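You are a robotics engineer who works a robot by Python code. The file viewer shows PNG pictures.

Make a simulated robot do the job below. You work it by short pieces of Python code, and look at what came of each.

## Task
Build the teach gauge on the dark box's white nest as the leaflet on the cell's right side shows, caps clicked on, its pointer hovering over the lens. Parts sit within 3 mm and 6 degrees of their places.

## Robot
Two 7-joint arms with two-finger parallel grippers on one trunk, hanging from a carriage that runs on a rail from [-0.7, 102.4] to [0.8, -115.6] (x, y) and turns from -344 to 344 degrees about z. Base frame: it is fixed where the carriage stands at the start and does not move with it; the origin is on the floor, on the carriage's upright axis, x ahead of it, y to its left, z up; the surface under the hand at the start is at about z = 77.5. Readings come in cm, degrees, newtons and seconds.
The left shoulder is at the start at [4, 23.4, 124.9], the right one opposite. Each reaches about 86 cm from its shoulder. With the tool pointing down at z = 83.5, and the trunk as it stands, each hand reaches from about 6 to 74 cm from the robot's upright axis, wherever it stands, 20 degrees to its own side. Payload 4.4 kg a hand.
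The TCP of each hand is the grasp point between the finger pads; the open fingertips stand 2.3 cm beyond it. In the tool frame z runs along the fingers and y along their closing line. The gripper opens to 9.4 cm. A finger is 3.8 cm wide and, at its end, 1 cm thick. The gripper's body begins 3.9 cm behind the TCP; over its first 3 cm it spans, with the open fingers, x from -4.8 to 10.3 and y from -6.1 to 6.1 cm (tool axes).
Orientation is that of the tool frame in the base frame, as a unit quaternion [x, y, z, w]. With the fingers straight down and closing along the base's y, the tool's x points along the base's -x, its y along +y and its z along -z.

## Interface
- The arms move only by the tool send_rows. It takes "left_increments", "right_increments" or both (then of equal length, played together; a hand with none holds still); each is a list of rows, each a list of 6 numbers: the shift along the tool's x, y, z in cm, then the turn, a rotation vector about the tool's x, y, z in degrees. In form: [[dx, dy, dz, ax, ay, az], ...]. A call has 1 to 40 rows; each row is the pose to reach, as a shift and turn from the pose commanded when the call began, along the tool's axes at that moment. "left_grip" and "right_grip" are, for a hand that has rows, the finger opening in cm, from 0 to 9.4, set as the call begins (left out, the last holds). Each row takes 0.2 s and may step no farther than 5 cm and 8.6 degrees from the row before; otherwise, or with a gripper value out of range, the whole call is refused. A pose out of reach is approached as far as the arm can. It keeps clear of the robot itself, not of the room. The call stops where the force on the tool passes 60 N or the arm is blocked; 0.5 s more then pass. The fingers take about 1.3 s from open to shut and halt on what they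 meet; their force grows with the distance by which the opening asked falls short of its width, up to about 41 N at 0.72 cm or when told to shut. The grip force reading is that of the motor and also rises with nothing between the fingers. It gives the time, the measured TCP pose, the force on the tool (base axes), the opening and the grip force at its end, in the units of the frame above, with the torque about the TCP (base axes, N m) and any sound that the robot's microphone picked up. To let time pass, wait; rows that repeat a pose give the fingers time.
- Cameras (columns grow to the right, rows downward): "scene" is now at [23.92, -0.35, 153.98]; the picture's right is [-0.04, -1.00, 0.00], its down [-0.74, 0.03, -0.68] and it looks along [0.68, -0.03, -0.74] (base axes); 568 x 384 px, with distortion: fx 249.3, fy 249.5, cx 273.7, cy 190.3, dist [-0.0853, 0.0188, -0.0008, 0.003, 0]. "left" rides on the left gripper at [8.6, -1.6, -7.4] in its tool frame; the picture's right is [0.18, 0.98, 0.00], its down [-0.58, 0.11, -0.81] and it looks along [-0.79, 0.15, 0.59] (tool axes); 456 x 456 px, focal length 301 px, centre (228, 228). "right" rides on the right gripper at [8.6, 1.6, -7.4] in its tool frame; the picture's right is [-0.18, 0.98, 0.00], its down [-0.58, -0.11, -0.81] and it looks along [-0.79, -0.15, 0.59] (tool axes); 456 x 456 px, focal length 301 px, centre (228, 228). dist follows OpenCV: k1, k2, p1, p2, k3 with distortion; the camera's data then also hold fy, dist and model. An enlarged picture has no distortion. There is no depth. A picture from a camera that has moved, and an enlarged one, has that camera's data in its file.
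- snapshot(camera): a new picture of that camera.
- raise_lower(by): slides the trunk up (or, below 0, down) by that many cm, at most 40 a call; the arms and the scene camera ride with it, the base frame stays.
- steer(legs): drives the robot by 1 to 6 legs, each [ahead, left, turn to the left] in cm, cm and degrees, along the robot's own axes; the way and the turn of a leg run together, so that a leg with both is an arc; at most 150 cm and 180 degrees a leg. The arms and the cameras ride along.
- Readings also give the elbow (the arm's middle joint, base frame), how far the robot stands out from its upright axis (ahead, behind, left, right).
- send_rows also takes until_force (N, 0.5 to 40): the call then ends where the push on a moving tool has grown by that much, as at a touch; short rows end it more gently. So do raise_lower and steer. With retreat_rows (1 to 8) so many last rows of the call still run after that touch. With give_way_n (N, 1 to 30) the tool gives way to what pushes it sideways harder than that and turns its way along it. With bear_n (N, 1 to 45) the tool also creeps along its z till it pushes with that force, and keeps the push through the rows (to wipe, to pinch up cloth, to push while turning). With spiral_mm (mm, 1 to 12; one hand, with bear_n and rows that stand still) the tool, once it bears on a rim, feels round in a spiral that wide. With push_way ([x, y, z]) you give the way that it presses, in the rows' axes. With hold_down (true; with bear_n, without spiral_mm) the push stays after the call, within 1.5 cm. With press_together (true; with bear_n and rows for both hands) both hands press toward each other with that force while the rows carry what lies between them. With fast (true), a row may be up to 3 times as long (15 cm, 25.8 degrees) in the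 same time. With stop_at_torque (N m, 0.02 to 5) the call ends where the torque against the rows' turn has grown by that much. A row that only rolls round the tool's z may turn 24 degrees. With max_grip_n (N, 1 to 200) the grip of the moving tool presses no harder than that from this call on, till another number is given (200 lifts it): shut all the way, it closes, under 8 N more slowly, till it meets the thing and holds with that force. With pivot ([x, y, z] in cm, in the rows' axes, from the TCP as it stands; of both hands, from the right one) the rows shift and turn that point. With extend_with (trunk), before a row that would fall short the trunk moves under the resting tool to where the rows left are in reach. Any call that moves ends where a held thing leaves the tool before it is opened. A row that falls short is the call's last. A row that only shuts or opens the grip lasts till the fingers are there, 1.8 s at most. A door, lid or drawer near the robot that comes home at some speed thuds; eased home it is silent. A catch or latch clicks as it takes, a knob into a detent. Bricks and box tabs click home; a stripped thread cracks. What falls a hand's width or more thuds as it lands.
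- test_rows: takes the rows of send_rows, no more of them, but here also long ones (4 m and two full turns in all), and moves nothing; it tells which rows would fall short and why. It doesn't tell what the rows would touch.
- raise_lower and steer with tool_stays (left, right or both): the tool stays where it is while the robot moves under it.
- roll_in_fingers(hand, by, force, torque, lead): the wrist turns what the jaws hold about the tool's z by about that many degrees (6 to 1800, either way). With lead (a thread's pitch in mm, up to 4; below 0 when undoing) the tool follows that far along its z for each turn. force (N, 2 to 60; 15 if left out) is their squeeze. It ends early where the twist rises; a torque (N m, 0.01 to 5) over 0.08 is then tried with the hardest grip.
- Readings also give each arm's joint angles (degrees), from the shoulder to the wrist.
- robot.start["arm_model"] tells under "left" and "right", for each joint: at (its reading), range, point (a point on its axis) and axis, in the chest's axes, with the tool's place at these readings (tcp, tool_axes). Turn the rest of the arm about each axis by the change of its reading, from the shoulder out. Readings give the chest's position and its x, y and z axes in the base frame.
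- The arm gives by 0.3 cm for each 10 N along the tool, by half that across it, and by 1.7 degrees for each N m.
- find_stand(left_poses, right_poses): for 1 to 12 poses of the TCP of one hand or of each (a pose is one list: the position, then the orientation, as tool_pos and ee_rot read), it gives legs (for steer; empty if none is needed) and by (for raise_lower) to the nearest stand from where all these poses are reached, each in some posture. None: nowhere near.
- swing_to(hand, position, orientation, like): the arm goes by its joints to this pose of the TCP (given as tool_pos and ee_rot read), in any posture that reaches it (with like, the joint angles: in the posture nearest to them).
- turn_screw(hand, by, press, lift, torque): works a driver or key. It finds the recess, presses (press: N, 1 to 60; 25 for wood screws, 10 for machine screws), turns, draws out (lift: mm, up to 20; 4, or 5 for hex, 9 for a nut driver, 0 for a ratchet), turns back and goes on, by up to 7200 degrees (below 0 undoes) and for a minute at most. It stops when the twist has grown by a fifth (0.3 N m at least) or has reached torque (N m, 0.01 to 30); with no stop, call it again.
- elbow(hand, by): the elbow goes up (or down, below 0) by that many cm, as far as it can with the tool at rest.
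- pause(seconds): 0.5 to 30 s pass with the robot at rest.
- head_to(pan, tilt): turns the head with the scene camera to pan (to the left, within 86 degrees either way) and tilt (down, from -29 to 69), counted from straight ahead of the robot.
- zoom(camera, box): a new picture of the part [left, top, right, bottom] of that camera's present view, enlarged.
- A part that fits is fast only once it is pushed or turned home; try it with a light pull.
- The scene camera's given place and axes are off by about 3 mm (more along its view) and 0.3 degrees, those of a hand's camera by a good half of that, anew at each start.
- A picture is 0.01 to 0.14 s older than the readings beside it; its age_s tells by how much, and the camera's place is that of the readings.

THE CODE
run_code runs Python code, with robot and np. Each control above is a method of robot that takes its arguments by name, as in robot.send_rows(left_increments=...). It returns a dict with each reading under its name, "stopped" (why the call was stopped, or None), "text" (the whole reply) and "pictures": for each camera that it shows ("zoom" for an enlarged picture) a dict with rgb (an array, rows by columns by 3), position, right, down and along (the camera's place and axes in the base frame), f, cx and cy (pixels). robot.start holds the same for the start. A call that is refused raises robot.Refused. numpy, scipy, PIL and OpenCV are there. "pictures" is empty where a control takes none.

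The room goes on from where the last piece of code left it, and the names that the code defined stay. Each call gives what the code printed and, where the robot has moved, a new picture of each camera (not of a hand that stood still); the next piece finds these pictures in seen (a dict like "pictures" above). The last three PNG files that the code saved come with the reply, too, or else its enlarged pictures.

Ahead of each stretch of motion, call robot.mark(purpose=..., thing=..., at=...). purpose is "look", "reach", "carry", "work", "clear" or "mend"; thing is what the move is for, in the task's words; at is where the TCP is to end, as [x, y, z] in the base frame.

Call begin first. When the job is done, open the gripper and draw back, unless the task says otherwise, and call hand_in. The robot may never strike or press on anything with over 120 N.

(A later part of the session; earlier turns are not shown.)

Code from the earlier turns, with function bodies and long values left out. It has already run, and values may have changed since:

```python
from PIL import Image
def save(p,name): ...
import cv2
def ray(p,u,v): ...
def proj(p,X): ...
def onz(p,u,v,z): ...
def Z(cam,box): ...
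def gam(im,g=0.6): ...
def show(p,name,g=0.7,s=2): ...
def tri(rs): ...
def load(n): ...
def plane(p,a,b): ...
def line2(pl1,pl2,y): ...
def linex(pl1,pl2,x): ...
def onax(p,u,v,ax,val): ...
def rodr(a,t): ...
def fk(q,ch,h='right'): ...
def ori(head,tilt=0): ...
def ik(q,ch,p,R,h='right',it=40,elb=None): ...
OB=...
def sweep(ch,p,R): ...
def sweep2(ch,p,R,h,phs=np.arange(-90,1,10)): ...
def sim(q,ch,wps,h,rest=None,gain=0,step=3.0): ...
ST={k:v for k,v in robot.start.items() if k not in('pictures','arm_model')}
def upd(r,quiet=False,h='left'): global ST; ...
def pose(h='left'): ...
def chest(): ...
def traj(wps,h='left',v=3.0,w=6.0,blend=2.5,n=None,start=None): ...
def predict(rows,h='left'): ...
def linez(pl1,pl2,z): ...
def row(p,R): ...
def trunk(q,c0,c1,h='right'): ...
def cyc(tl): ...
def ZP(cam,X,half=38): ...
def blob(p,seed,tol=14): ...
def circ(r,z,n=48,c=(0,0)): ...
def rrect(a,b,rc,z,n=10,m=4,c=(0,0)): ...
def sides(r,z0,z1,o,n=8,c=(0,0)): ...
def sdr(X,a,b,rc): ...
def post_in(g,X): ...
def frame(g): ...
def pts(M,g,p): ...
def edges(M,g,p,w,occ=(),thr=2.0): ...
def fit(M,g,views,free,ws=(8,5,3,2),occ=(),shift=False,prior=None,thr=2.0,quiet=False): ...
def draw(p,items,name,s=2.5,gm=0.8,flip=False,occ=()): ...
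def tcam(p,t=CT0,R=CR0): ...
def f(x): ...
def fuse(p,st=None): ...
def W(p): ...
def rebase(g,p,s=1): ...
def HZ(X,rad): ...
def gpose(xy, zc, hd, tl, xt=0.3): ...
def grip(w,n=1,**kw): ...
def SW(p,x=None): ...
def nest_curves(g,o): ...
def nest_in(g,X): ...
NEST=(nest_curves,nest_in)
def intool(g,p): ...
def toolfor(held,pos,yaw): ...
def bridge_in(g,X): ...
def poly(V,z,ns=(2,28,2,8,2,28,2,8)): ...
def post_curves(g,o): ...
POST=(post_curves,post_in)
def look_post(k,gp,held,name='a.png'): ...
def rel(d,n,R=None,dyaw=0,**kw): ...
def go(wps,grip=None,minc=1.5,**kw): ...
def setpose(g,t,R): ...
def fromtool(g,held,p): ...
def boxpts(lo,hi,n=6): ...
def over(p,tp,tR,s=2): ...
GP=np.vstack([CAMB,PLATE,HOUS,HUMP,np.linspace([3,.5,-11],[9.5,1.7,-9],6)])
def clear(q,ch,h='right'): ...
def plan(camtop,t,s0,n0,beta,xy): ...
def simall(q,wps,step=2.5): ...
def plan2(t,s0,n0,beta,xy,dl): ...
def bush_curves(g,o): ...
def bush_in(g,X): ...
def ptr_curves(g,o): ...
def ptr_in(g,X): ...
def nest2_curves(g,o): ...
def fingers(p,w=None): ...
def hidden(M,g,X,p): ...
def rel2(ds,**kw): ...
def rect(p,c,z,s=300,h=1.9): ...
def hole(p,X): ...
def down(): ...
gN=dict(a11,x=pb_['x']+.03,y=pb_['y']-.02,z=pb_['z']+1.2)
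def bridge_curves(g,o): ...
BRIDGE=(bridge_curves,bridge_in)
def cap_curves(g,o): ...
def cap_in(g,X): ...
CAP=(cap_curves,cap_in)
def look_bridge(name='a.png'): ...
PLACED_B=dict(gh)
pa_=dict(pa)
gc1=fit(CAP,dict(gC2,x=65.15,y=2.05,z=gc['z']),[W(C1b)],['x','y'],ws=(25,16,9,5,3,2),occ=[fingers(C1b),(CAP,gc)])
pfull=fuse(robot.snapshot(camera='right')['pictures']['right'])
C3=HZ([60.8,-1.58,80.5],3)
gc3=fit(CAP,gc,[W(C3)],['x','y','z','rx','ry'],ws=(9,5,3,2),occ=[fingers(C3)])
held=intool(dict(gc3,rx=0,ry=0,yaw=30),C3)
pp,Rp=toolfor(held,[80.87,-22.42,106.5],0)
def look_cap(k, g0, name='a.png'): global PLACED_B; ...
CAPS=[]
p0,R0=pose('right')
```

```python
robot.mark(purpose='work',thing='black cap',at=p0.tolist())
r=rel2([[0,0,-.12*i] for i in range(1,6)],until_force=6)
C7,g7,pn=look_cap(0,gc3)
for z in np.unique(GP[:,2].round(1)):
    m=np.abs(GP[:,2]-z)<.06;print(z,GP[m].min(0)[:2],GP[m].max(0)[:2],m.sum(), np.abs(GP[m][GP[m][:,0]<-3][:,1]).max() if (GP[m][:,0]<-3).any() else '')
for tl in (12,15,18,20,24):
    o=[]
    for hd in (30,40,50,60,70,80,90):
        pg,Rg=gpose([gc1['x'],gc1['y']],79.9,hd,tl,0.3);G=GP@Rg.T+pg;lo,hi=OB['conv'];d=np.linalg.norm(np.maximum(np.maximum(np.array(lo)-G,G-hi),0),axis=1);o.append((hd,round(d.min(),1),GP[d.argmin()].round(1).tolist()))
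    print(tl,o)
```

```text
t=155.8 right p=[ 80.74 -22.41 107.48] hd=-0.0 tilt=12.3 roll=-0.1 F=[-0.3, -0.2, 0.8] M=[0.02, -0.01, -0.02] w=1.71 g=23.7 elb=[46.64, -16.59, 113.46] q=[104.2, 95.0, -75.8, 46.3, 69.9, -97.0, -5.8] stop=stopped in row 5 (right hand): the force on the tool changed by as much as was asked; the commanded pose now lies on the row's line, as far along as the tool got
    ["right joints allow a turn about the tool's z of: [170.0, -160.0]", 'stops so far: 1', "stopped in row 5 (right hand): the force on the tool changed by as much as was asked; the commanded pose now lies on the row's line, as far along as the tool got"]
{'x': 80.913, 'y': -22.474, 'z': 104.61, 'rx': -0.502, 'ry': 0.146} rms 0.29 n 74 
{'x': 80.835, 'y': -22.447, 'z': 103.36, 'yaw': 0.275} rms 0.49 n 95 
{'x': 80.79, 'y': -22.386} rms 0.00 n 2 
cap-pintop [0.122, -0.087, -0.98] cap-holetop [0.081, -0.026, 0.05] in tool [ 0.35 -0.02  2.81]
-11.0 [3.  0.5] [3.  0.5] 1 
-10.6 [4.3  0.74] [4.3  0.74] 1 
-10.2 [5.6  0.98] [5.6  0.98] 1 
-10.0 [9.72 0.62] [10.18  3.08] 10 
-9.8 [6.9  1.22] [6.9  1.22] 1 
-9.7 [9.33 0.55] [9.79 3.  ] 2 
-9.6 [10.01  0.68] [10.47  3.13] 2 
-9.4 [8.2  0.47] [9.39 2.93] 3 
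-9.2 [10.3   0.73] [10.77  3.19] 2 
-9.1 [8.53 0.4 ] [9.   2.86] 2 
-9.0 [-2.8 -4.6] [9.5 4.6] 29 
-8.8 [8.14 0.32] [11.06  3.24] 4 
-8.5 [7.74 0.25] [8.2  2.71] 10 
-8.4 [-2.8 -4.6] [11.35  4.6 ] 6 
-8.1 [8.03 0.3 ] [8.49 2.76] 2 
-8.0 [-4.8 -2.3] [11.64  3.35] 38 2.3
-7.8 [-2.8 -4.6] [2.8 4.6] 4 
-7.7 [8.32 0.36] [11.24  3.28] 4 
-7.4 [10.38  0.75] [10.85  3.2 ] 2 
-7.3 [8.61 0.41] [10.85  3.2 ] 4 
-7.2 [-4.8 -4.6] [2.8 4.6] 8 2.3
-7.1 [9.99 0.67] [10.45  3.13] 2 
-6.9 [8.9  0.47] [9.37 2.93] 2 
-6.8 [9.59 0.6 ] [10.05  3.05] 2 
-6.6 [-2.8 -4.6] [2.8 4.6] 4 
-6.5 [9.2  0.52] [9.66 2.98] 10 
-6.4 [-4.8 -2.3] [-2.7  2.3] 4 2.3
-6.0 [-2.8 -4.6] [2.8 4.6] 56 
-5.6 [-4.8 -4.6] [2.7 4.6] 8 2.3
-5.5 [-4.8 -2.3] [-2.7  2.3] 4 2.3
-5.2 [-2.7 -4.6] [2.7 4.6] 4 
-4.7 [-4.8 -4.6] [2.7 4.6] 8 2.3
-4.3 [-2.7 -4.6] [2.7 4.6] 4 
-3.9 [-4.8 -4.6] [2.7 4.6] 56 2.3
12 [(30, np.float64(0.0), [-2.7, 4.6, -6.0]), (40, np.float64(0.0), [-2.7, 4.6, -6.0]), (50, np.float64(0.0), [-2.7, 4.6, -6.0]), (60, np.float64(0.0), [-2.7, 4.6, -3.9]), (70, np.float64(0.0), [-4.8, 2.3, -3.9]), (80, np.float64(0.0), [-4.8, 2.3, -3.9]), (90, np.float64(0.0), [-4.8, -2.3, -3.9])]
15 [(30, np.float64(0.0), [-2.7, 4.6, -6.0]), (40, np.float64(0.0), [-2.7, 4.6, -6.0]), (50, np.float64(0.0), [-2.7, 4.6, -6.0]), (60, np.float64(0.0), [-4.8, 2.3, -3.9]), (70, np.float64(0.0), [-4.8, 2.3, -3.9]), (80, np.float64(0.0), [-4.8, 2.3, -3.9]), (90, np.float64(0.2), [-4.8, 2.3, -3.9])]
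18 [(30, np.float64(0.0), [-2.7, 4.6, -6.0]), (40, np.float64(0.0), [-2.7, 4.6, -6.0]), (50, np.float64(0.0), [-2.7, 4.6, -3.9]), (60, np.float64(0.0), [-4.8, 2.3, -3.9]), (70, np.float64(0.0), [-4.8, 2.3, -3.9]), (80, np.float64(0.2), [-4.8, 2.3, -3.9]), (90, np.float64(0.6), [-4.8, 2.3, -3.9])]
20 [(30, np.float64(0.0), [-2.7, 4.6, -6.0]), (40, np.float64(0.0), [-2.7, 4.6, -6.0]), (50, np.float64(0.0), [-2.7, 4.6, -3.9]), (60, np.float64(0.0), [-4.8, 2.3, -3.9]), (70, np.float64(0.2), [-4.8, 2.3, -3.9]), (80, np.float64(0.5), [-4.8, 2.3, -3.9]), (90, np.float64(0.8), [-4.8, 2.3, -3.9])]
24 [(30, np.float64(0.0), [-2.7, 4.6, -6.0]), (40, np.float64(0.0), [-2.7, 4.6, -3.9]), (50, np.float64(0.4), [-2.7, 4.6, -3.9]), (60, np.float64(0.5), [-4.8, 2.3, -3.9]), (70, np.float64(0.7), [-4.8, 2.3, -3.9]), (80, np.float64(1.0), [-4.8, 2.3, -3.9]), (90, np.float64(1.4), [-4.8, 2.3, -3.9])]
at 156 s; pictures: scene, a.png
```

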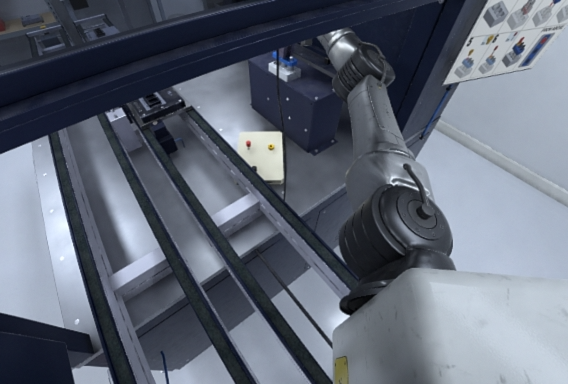

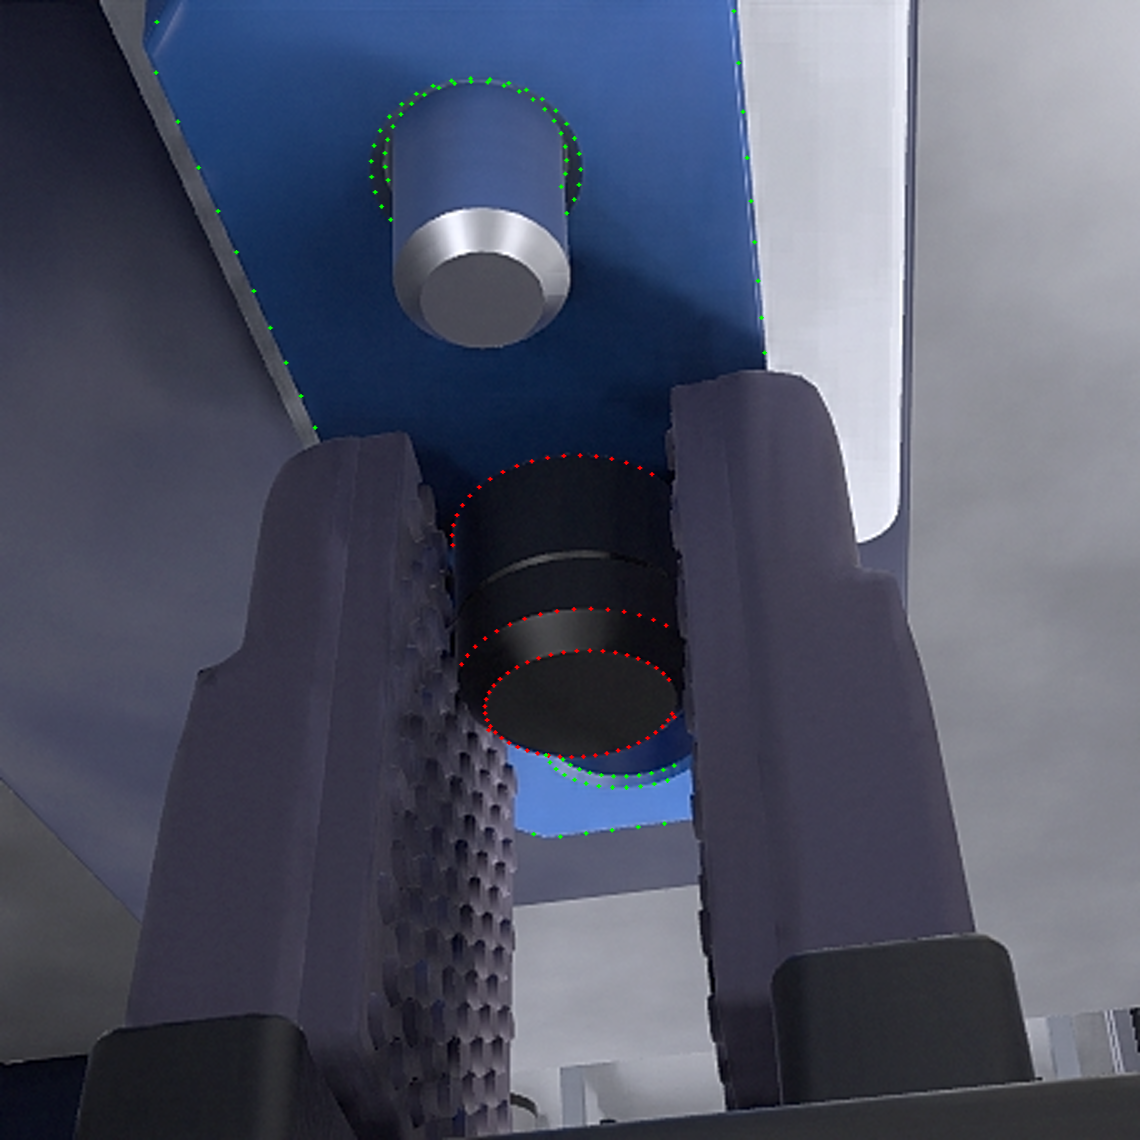

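```python
CAPS=[(CAP,dict(g7))];capM_off=frame(g7)[0]-frame(PLACED_B)[0]
q0=np.array(ST['right_joint angles']);p0,R0=pose('right')
for hd,tl in [(88,20),(88,22)]:
    print(hd,tl)
    pg,Rg=gpose([gc1['x'],gc1['y']],79.9,hd,tl,0.3)
    pp,Rp=gpose([77.65,-22.42],104.85,0,tl,0.3)
    simall(q0,[('up',p0+[-0.3,0,3.5],R0),('out',[74,-13,110],ori(10,14)),('mid',[67,-6,99],ori(60,18)),('pre0',pg+[0,-2.5,7],Rg),('pre',pg+[0,-.8,2.4],Rg),('g',pg,Rg),('up',pg+[0,-2.5,7],Rg),('mid',[67,-6,100],ori(55,tl)),('out',[73.5,-14.5,110.5],ori(10,tl)),('over',pp+[0,0,3],Rp),('pl',pp,Rp)])
# rail edge in the earlier hand picture
w=W(pfull);im=cv2.resize(gam(pfull['rgb'],.7),None,fx=2.5,fy=2.5,interpolation=cv2.INTER_CUBIC)
for z,c in [(89.5,(255,0,0)),(85,(0,255,0)),(81,(0,0,255))]:
    for u in proj(w,np.c_[np.arange(58,100,1.),np.full(42,5.6),np.full(42,z)]): cv2.circle(im,(int(u[0]*2.5),int(u[1]*2.5)),2,c,-1)
Image.fromarray(im).save('a.png')
S3=ZP('scene',[65,3,84],32);w=SW(S3);im=cv2.resize(gam(S3['rgb'],.7),None,fx=2,fy=2,interpolation=cv2.INTER_CUBIC)
for u in proj(w,np.c_[np.arange(50,80,1.),np.full(30,5.6),np.full(30,89.5)]): cv2.circle(im,(int(u[0]*2),int(u[1]*2)),3,(255,0,0),-1)
Image.fromarray(im).save('b.png')
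```

```text
88 20
   up {'bar': 4.5} 0.0 [ 48. -15. 115.] [ 107.   92.  -69.   44.   62. -103.   -8.] -103
   out {'bar': 4.6} 0.0 [ 41. -21. 112.] [ 106.  106.  -78.   82.   79. -102.    9.] -103
   mid {'bar': 4.9} 0.0 [ 35. -24. 108.] [108. 117. -96. 102.  93. -85. -29.] -100
   pre0 {'bar': 11.1, 'g_box': 2.4} 0.0 [ 37. -23. 108.] [ 109.  115. -113.  102.   97.  -74.  -55.] -83
   pre {'bar': 11.9, 'g_conv': 1.6} 0.0 [ 38. -22. 108.] [ 109.  112. -122.  101.   97.  -65.  -54.] -70
   g {'bar': 11.5, 'g_conv': 0.7} 0.0 [ 39. -22. 108.] [ 110.  110. -127.  100.   97.  -61.  -54.] -63
   up {'bar': 11.9, 'g_conv': 1.6} 0.0 [ 37. -23. 108.] [ 109.  115. -113.  102.   97.  -74.  -55.] -74
   mid {'bar': 9.2, 'g_box': 2.8} 0.0 [ 35. -24. 108.] [108. 118. -95. 103.  92. -85. -24.] -85
   out {'bar': 3.8} 0.0 [ 39. -22. 111.] [105. 109. -77.  85.  78. -97.   8.] -97
   over {'bar': 4.0} 0.0 [ 42. -20. 112.] [104. 105. -73.  65.  72. -96.   2.] -97
   pl {'bar': 5.3} 0.0 [ 41. -21. 112.] [104. 107. -78.  67.  74. -91.   3.] -94
88 22
   up {'bar': 4.5} 0.0 [ 48. -15. 115.] [ 107.   92.  -69.   44.   62. -103.   -8.] -103
   out {'bar': 4.6} 0.0 [ 41. -21. 112.] [ 106.  106.  -78.   82.   79. -102.    9.] -103
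   mid {'bar': 4.9} 0.0 [ 35. -24. 108.] [108. 117. -96. 102.  93. -85. -29.] -100
   pre0 {'bar': 11.2, 'g_box': 2.3} 0.0 [ 37. -23. 107.] [ 110.  115. -114.  102.   99.  -74.  -56.] -83
   pre {'bar': 12.5, 'g_conv': 1.9} 0.0 [ 38. -22. 107.] [ 110.  113. -122.  101.   98.  -65.  -56.] -69
   g {'bar': 12.1, 'g_conv': 1.0} 0.0 [ 39. -22. 107.] [ 111.  111. -127.  100.   98.  -60.  -56.] -63
   up {'bar': 12.5, 'g_conv': 1.9} 0.0 [ 37. -23. 107.] [ 110.  115. -114.  102.   99.  -74.  -56.] -74
   mid {'bar': 9.3, 'g_box': 2.7} 0.0 [ 35. -24. 108.] [108. 119. -95. 103.  93. -83. -24.] -83
   out {'bar': 3.7} 0.0 [ 39. -22. 111.] [105. 110. -77.  86.  78. -95.   9.] -95
   over {'bar': 3.9} 0.0 [ 41. -21. 112.] [104. 106. -73.  67.  72. -94.   3.] -95
   pl {'bar': 5.1} 0.0 [ 40. -22. 112.] [104. 108. -79.  69.  75. -89.   4.] -92
at 156 s; pictures: a.png, b.png
```

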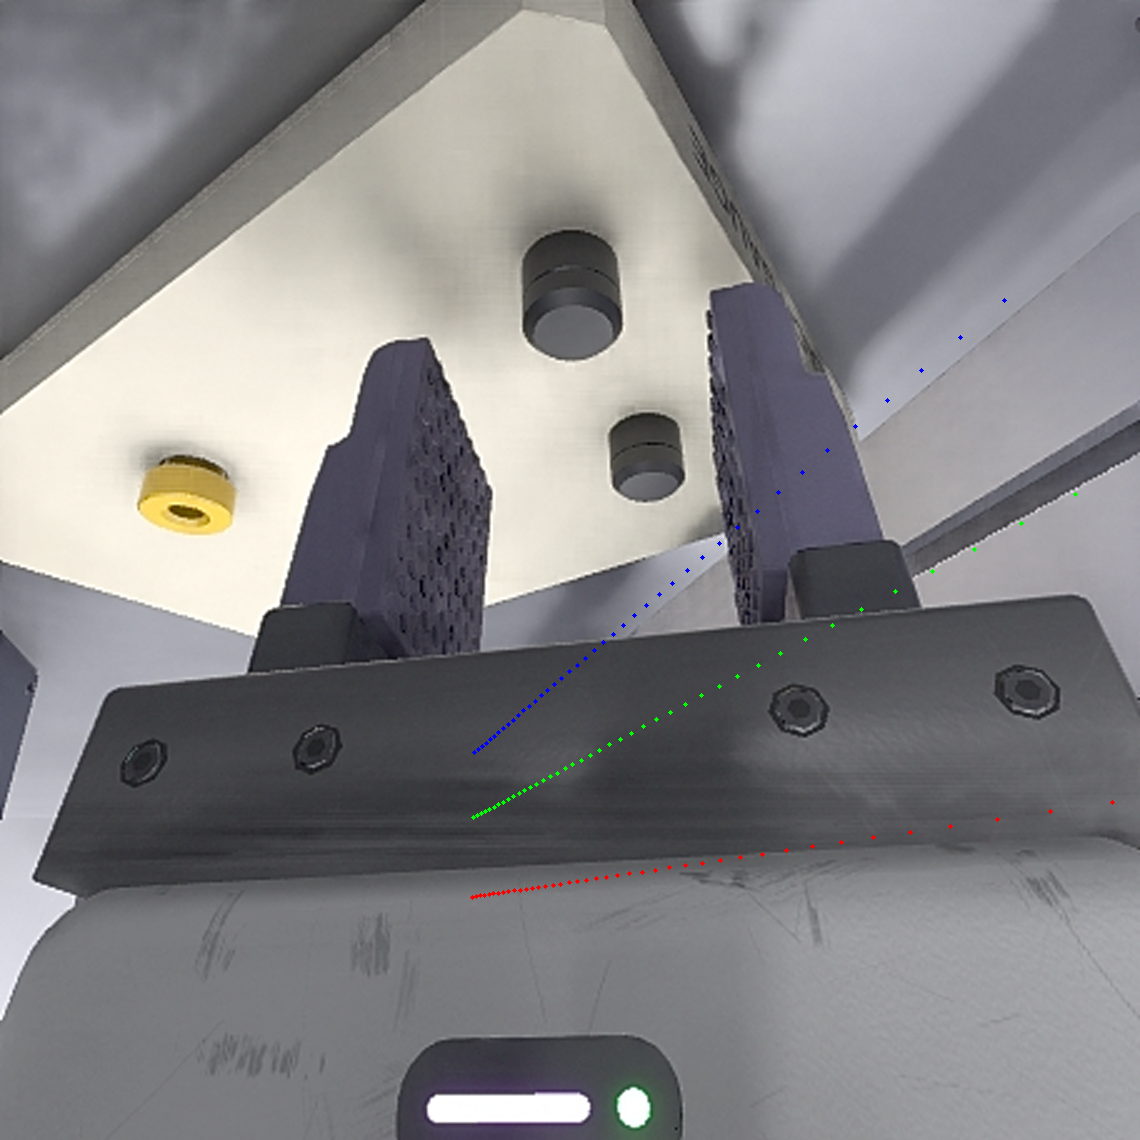

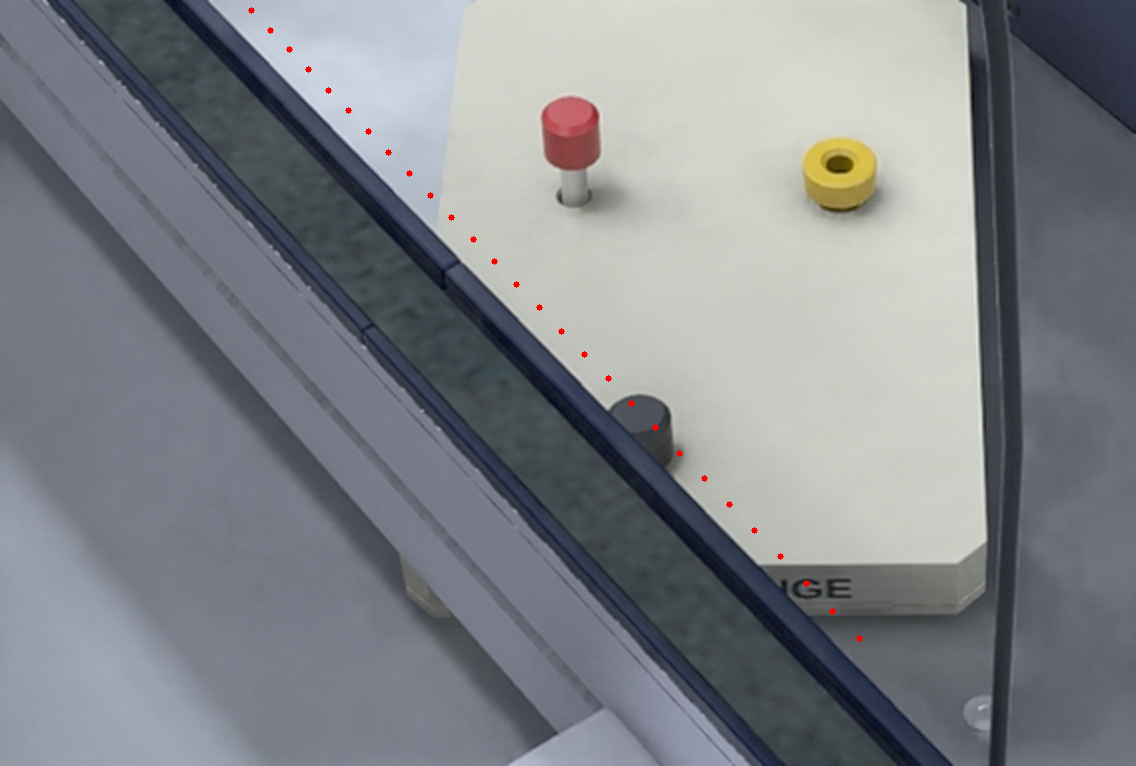

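```python
robot.mark(purpose='clear',thing='black cap',at=(p0+[-0.3,0,4]).tolist())
grip(3.0)
pg,Rg=gpose([gc1['x'],gc1['y']],79.9,88,20,0.3)
robot.mark(purpose='reach',thing='second black cap',at=pg.tolist())
go([(p0+[-0.3,0,4.6],R0),([74,-12,110.5],ori(12,14)),([66.5,-2.5,99],ori(62,18)),(pg+[0,-2.4,7],Rg),(pg+[0,-.8,2.3],Rg)],blend=1.5,minc=1.3)
D1=HZ([65.2,2.0,80.5],3)
gc=fit(CAP,gc1,[W(D1)],['x','y'],ws=(25,16,9,5,3,2),occ=[fingers(D1)])
gc=fit(CAP,gc,[W(D1)],['x','y','z'],ws=(3,2),occ=[fingers(D1)])
draw(W(D1),[(CAP,gc)],'a.png',occ=[fingers(D1)],s=2)
S3=ZP('scene',[65,3,88],32);w=SW(S3);im=cv2.resize(gam(S3['rgb'],.7),None,fx=2,fy=2,interpolation=cv2.INTER_CUBIC)
for u in proj(w,GP@D1['tR'].T+D1['tp']): cv2.circle(im,(int(u[0]*2),int(u[1]*2)),2,(255,0,0),-1)
Image.fromarray(im).save('b.png')
S2=ZP('scene',[80.9,-22.4,103],32);show(S2,'c.png',0.8,2)
```

```text
t=156.6 right p=[ 80.74 -22.41 107.48] hd=-0.0 tilt=12.3 roll=-0.1 F=[-0.3, 0.3, -0.8] M=[-0.03, -0.01, 0.02] w=3.0 g=0.0 elb=[46.76, -16.19, 113.81] q=[104.2, 95.0, -75.7, 46.3, 69.8, -97.0, -5.9] stop=None
    ['left_mean force: [-0.07, 0.06, -0.04]', 'right_mean force: [-0.13, 0.03, 0.02]', "right joints allow a turn about the tool's z of: [170.0, -160.0]", 'stops so far: 1']
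pred right [ 38.51 -22.29 107.99] [ 108.2  111.5 -121.5  101.2   97.1  -64.7  -54.6] ('g_conv', 1.6) 0.0
t=162.2 right p=[65.14  0.72 85.14] hd=87.9 tilt=20.0 roll=0.3 F=[-0.9, -0.3, 0.3] M=[0.01, -0.01, 0.01] w=3.0 g=0.0 elb=[38.46, -22.14, 107.62] q=[109.1, 112.1, -121.7, 101.4, 96.7, -65.6, -54.2] stop=None
    ["right joints allow a turn about the tool's z of: [230.0, -110.0]", 'stops so far: 1']
{'x': 65.087, 'y': 2.092} rms 0.25 n 127 
{'x': 65.086, 'y': 2.089, 'z': 79.741} rms 0.25 n 127
at 162 s; pictures: scene, right, a.png, b.png, c.png
```

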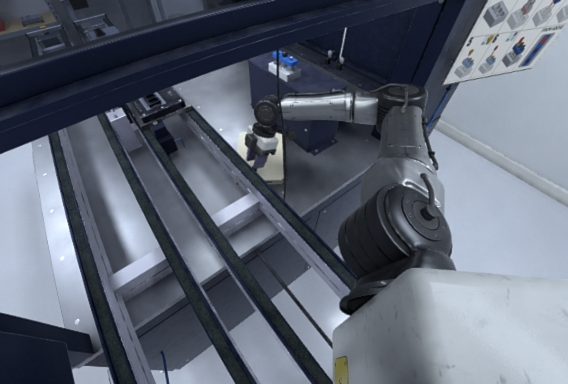

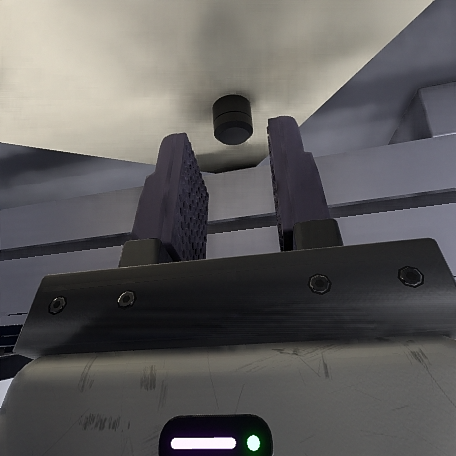

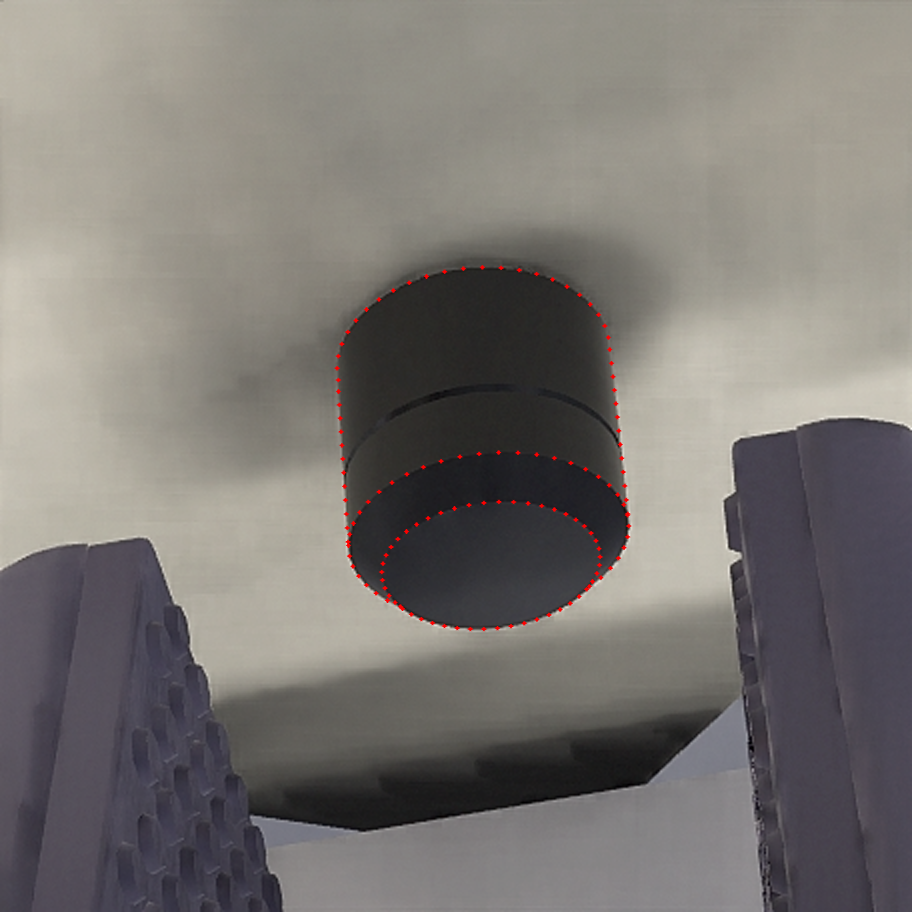

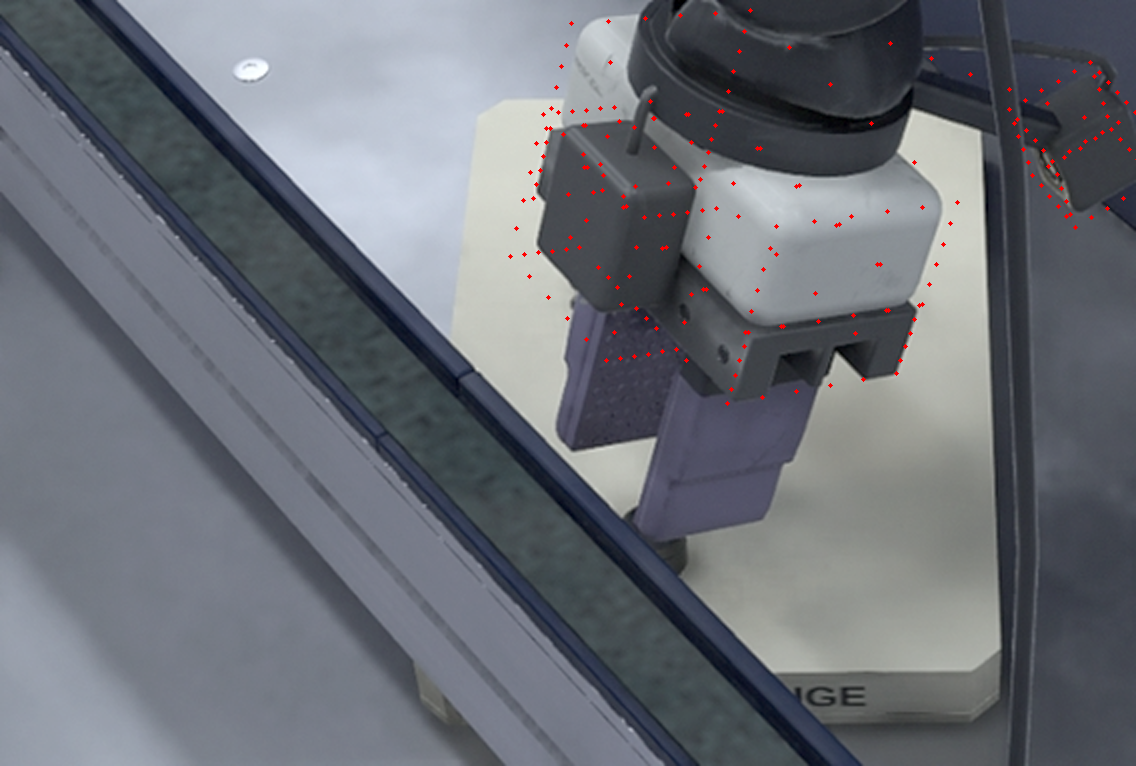

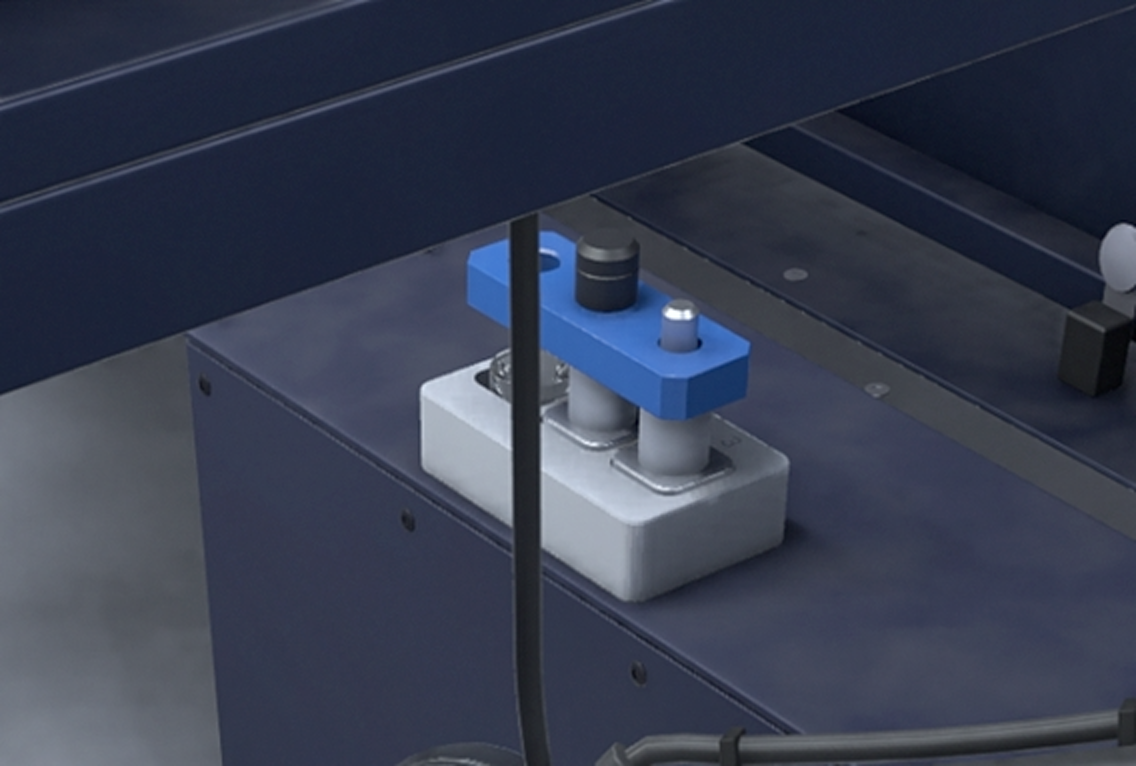

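```python
pg,Rg=gpose([gc['x'],gc['y']],gc['z']+0.17,88,20,0.45)
go([(pg,Rg)],start=(D1['tp'],D1['tR']),n=6,until_force=4,minc=0.3)
D2=HZ([65.1,2.05,80.5],3)
gc=fit(CAP,gc,[W(D2)],['x','y','z'],ws=(16,9,5,3,2),occ=[fingers(D2)])
print(intool(gc,D2)[0],'corner over tray',(D2['tp']+D2['tR']@[1.9,0,2.3])[2]-gc['z'])
draw(W(D2),[(CAP,gc)],'a.png',occ=[fingers(D2)],s=2)
```

```text
pred right [ 39.43 -21.7  107.83] [ 109.5  109.8 -126.7  100.6   96.7  -60.6  -54. ] ('g_conv', 0.5) 0.0
t=163.8 right p=[65.08  1.93 82.92] hd=87.8 tilt=19.9 roll=0.1 F=[0.3, -1.1, -0.3] M=[0.0, 0.03, 0.0] w=3.0 g=0.1 elb=[39.61, -21.88, 108.02] q=[108.7, 109.8, -126.3, 100.6, 97.0, -60.3, -53.8] stop=None
    ["right joints allow a turn about the tool's z of: [220.0, -110.0]", 'stops so far: 1']
{'x': 65.087, 'y': 2.116, 'z': 79.865} rms 0.34 n 126 
[ 0.71 -0.02  2.9 ] corner over tray 0.15469559866137672
at 164 s; pictures: scene, right, a.png
```

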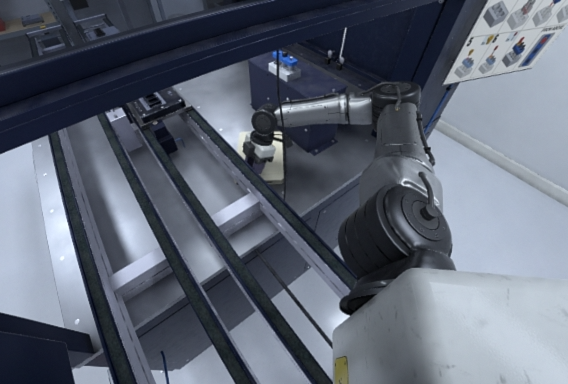

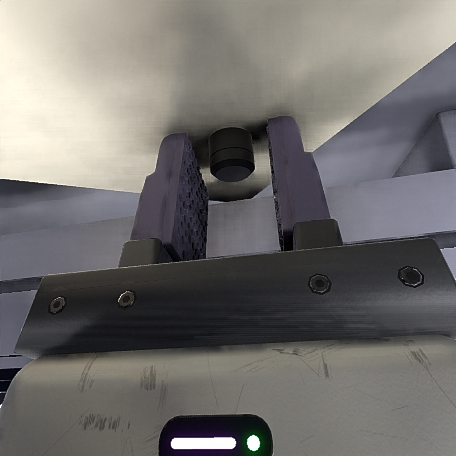

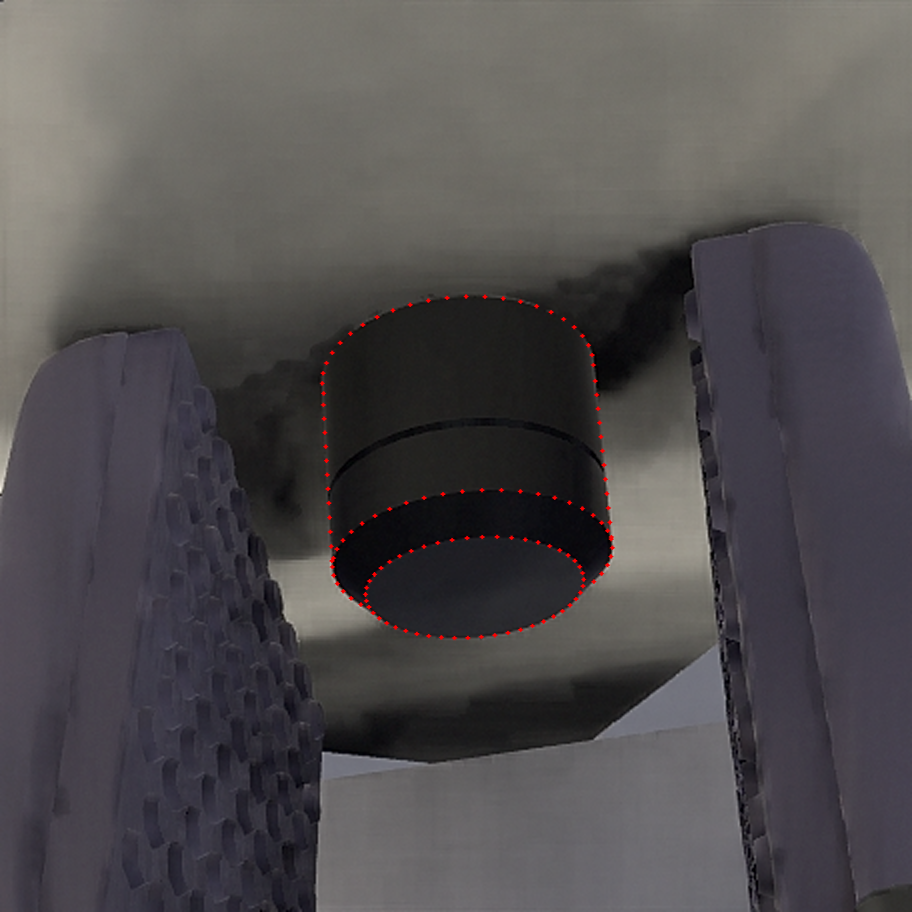

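```python
grip(0,max_grip_n=30)
D3=HZ([65.1,2.05,80.5],3)
gd3=fit(CAP,gc,[W(D3)],['x','y','z','rx','ry'],ws=(14,9,5,3,2),occ=[fingers(D3)],thr=1.2)
print(intool(gd3,D3)[0])
draw(W(D3),[(CAP,gd3)],'a.png',occ=[fingers(D3)],s=2)
```

```text
t=165.4 right p=[65.09  1.91 82.92] hd=88.2 tilt=20.3 roll=-0.1 F=[-0.6, 0.9, -0.3] M=[-0.02, 0.03, -0.02] w=1.72 g=23.9 elb=[39.61, -21.88, 108.02] q=[108.7, 109.9, -126.3, 100.5, 97.1, -60.2, -54.5] stop=None
    ['left_mean force: [0.17, -0.16, -0.19]', 'right_mean force: [-0.25, -0.04, 0.02]', "right joints allow a turn about the tool's z of: [220.0, -110.0]", 'stops so far: 1']
{'x': 65.168, 'y': 2.073, 'z': 79.883, 'rx': -0.061, 'ry': -0.289} rms 0.29 n 79 
[ 0.72 -0.01  2.89]
at 165 s; pictures: scene, right, a.png
```

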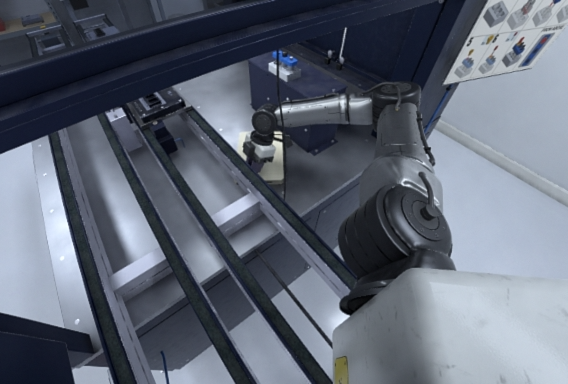

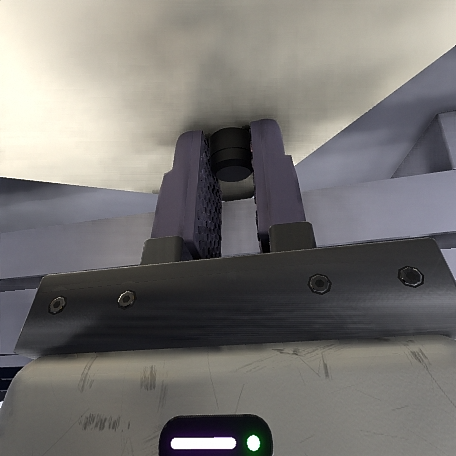

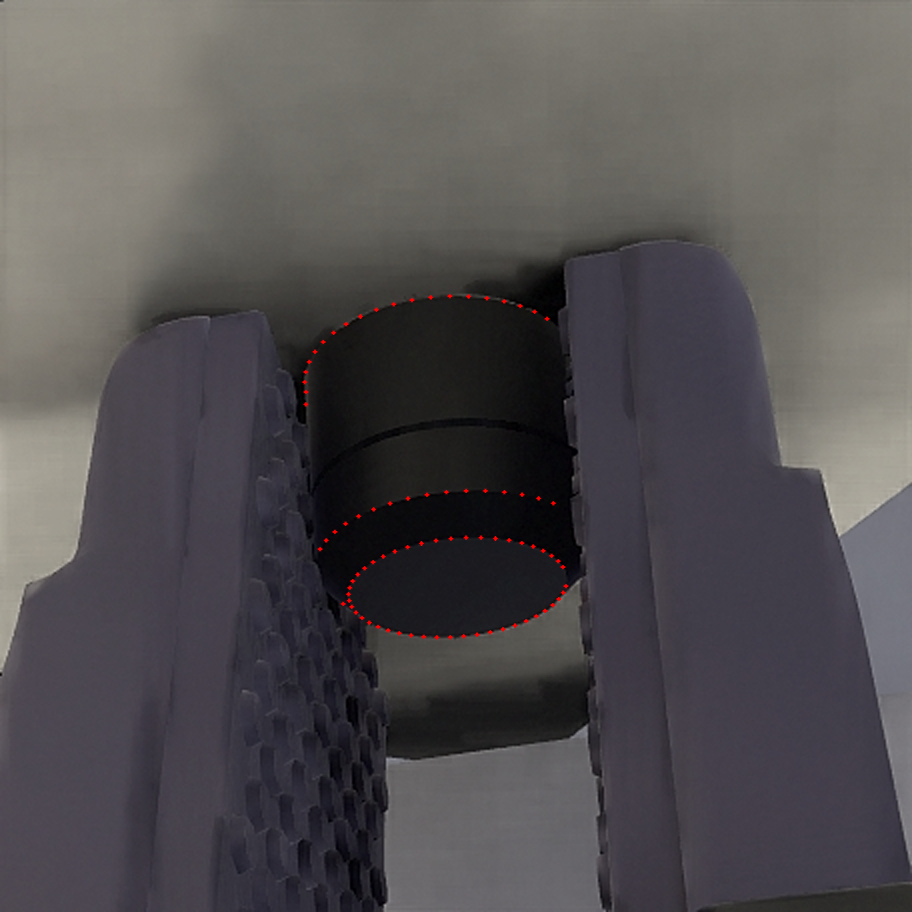

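```python
held=intool(dict(gd3,rx=0,ry=0,yaw=88),D3)
pp,Rp=toolfor(held,[77.6,-22.46,106.45],0);print(pp)
p0,R0=D3['tp'],D3['tR']
robot.mark(purpose='carry',thing='second black cap',at=(pp-[0,0,1.8]).tolist())
go([(p0+[0,-1.8,7],R0),([66.5,-2.5,100],ori(58,20)),([73.5,-14.5,110.8],ori(8,20)),(pp+[0,0,1.6],Rp),(pp,Rp)],blend=1.5,start=(p0,R0),minc=0.3)
D4,g4,pn=look_cap(-1,gd3)
```

```text
[ 77.28 -22.45 109.41]
pred right [ 41.54 -20.7  111.98] [105.1 105.3 -75.4  65.9  72.3 -94.3   2.3] ('g_conv', 0.5) 0.0
t=170.9 right p=[ 77.19 -22.34 109.37] hd=0.3 tilt=20.3 roll=-0.5 F=[0.7, -0.3, -0.7] M=[0.02, 0.02, -0.03] w=1.72 g=24.0 elb=[41.42, -20.67, 111.94] q=[104.9, 105.6, -75.4, 65.9, 72.1, -94.1, 1.9] stop=None
    ["right joints allow a turn about the tool's z of: [170.0, -170.0]", 'stops so far: 1']
{'x': 77.44, 'y': -22.439, 'z': 106.394, 'rx': -0.435, 'ry': 0.028} rms 0.26 n 75 
{'x': 80.753, 'y': -22.474, 'z': 103.569, 'yaw': 0.034} rms 0.50 n 97 
{'x': 77.459, 'y': -22.459} rms 0.34 n 79 
cap-pintop [-0.019, 0.02, 0.594] cap-holetop [-0.06, 0.038, 1.633] in tool [0.73 0.   2.88]
at 171 s; pictures: scene, right, a.png
```

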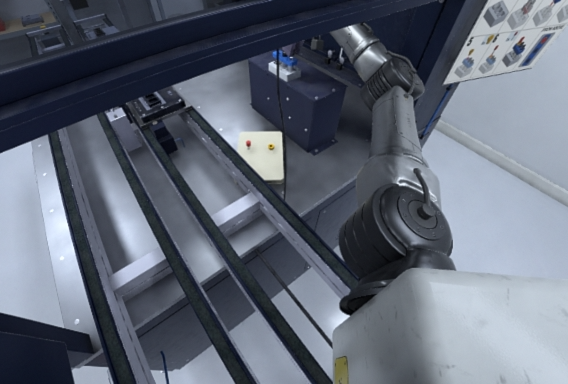

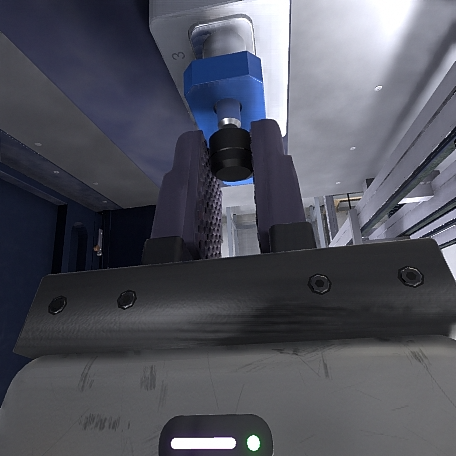

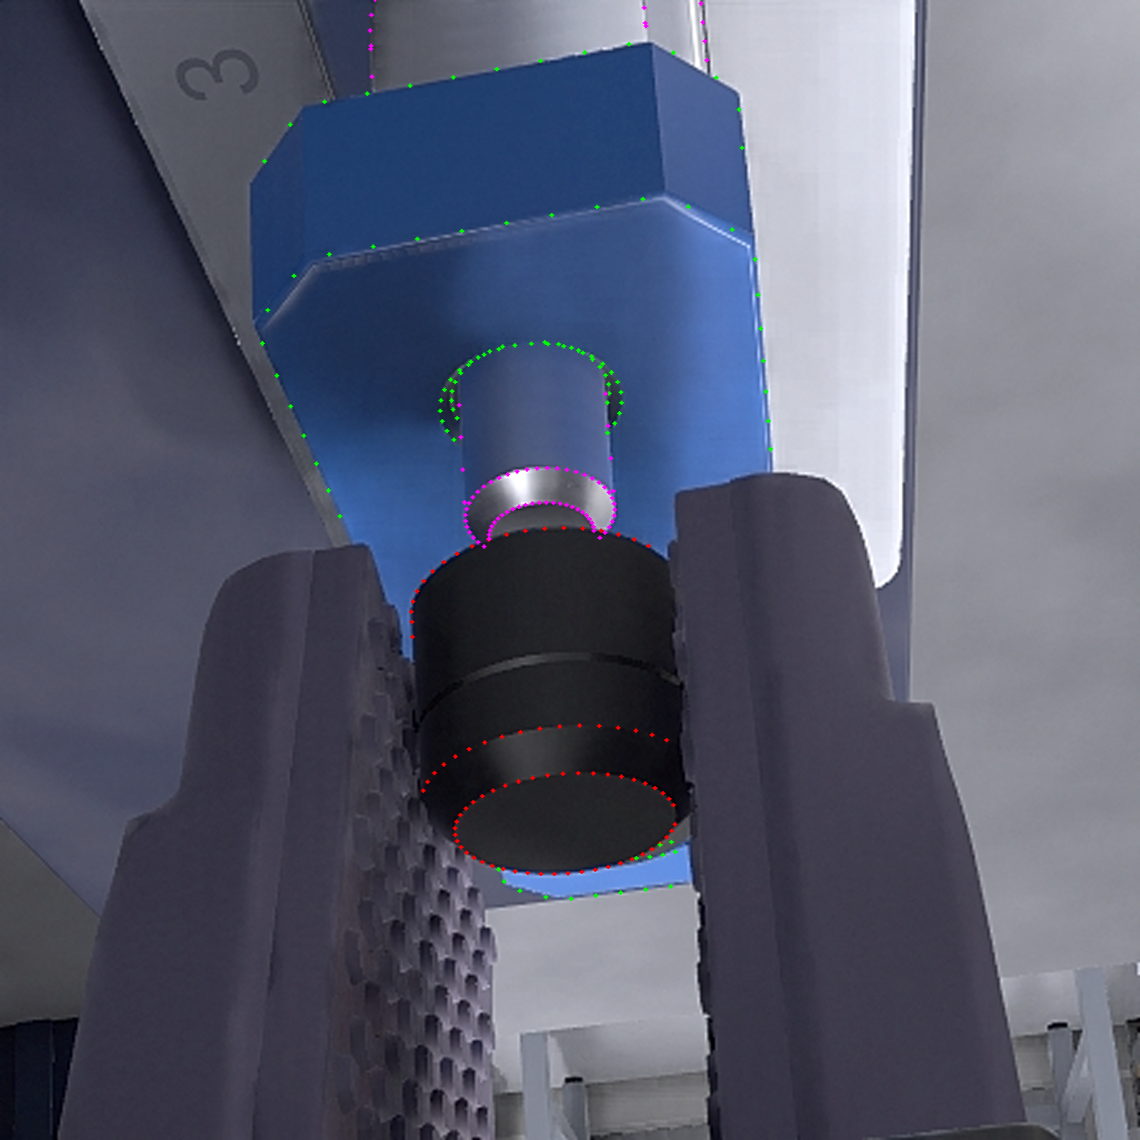

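```python
robot.mark(purpose='work',thing='second black cap',at=(pose('right')[0]-[0,0,1.63]).tolist())
r=rel([.01,-.025,-1.9],10,until_force=6)
D5,g5,pn=look_cap(-1,gd3)
```

```text
t=173.6 right p=[ 77.42 -22.33 107.69] hd=0.3 tilt=20.4 roll=-0.5 F=[0.1, 0.1, 1.2] M=[0.01, 0.01, -0.01] w=1.72 g=24.1 elb=[41.02, -20.56, 111.58] q=[104.6, 106.5, -78.2, 66.5, 73.7, -91.4, 2.5] stop=stopped in row 10 (right hand): the force on the tool changed by as much as was asked; the commanded pose now lies on the row's line, as far along as the tool got
    ["right joints allow a turn about the tool's z of: [170.0, -170.0]", 'heard: snap', 'stops so far: 1', "stopped in row 10 (right hand): the force on the tool changed by as much as was asked; the commanded pose now lies on the row's line, as far along as the tool got"]
{'x': 77.703, 'y': -22.411, 'z': 104.771, 'rx': -0.715, 'ry': -0.142} rms 0.26 n 77 
{'x': 80.766, 'y': -22.291, 'z': 103.663, 'yaw': 1.531} rms 0.63 n 39 
{'x': 77.542, 'y': -22.409} rms 0.46 n 18 
cap-pintop [0.16, -0.002, -1.105] cap-holetop [0.189, -0.032, -0.084] in tool [ 0.71 -0.01  2.9 ]
at 174 s; pictures: scene, right, a.png
```

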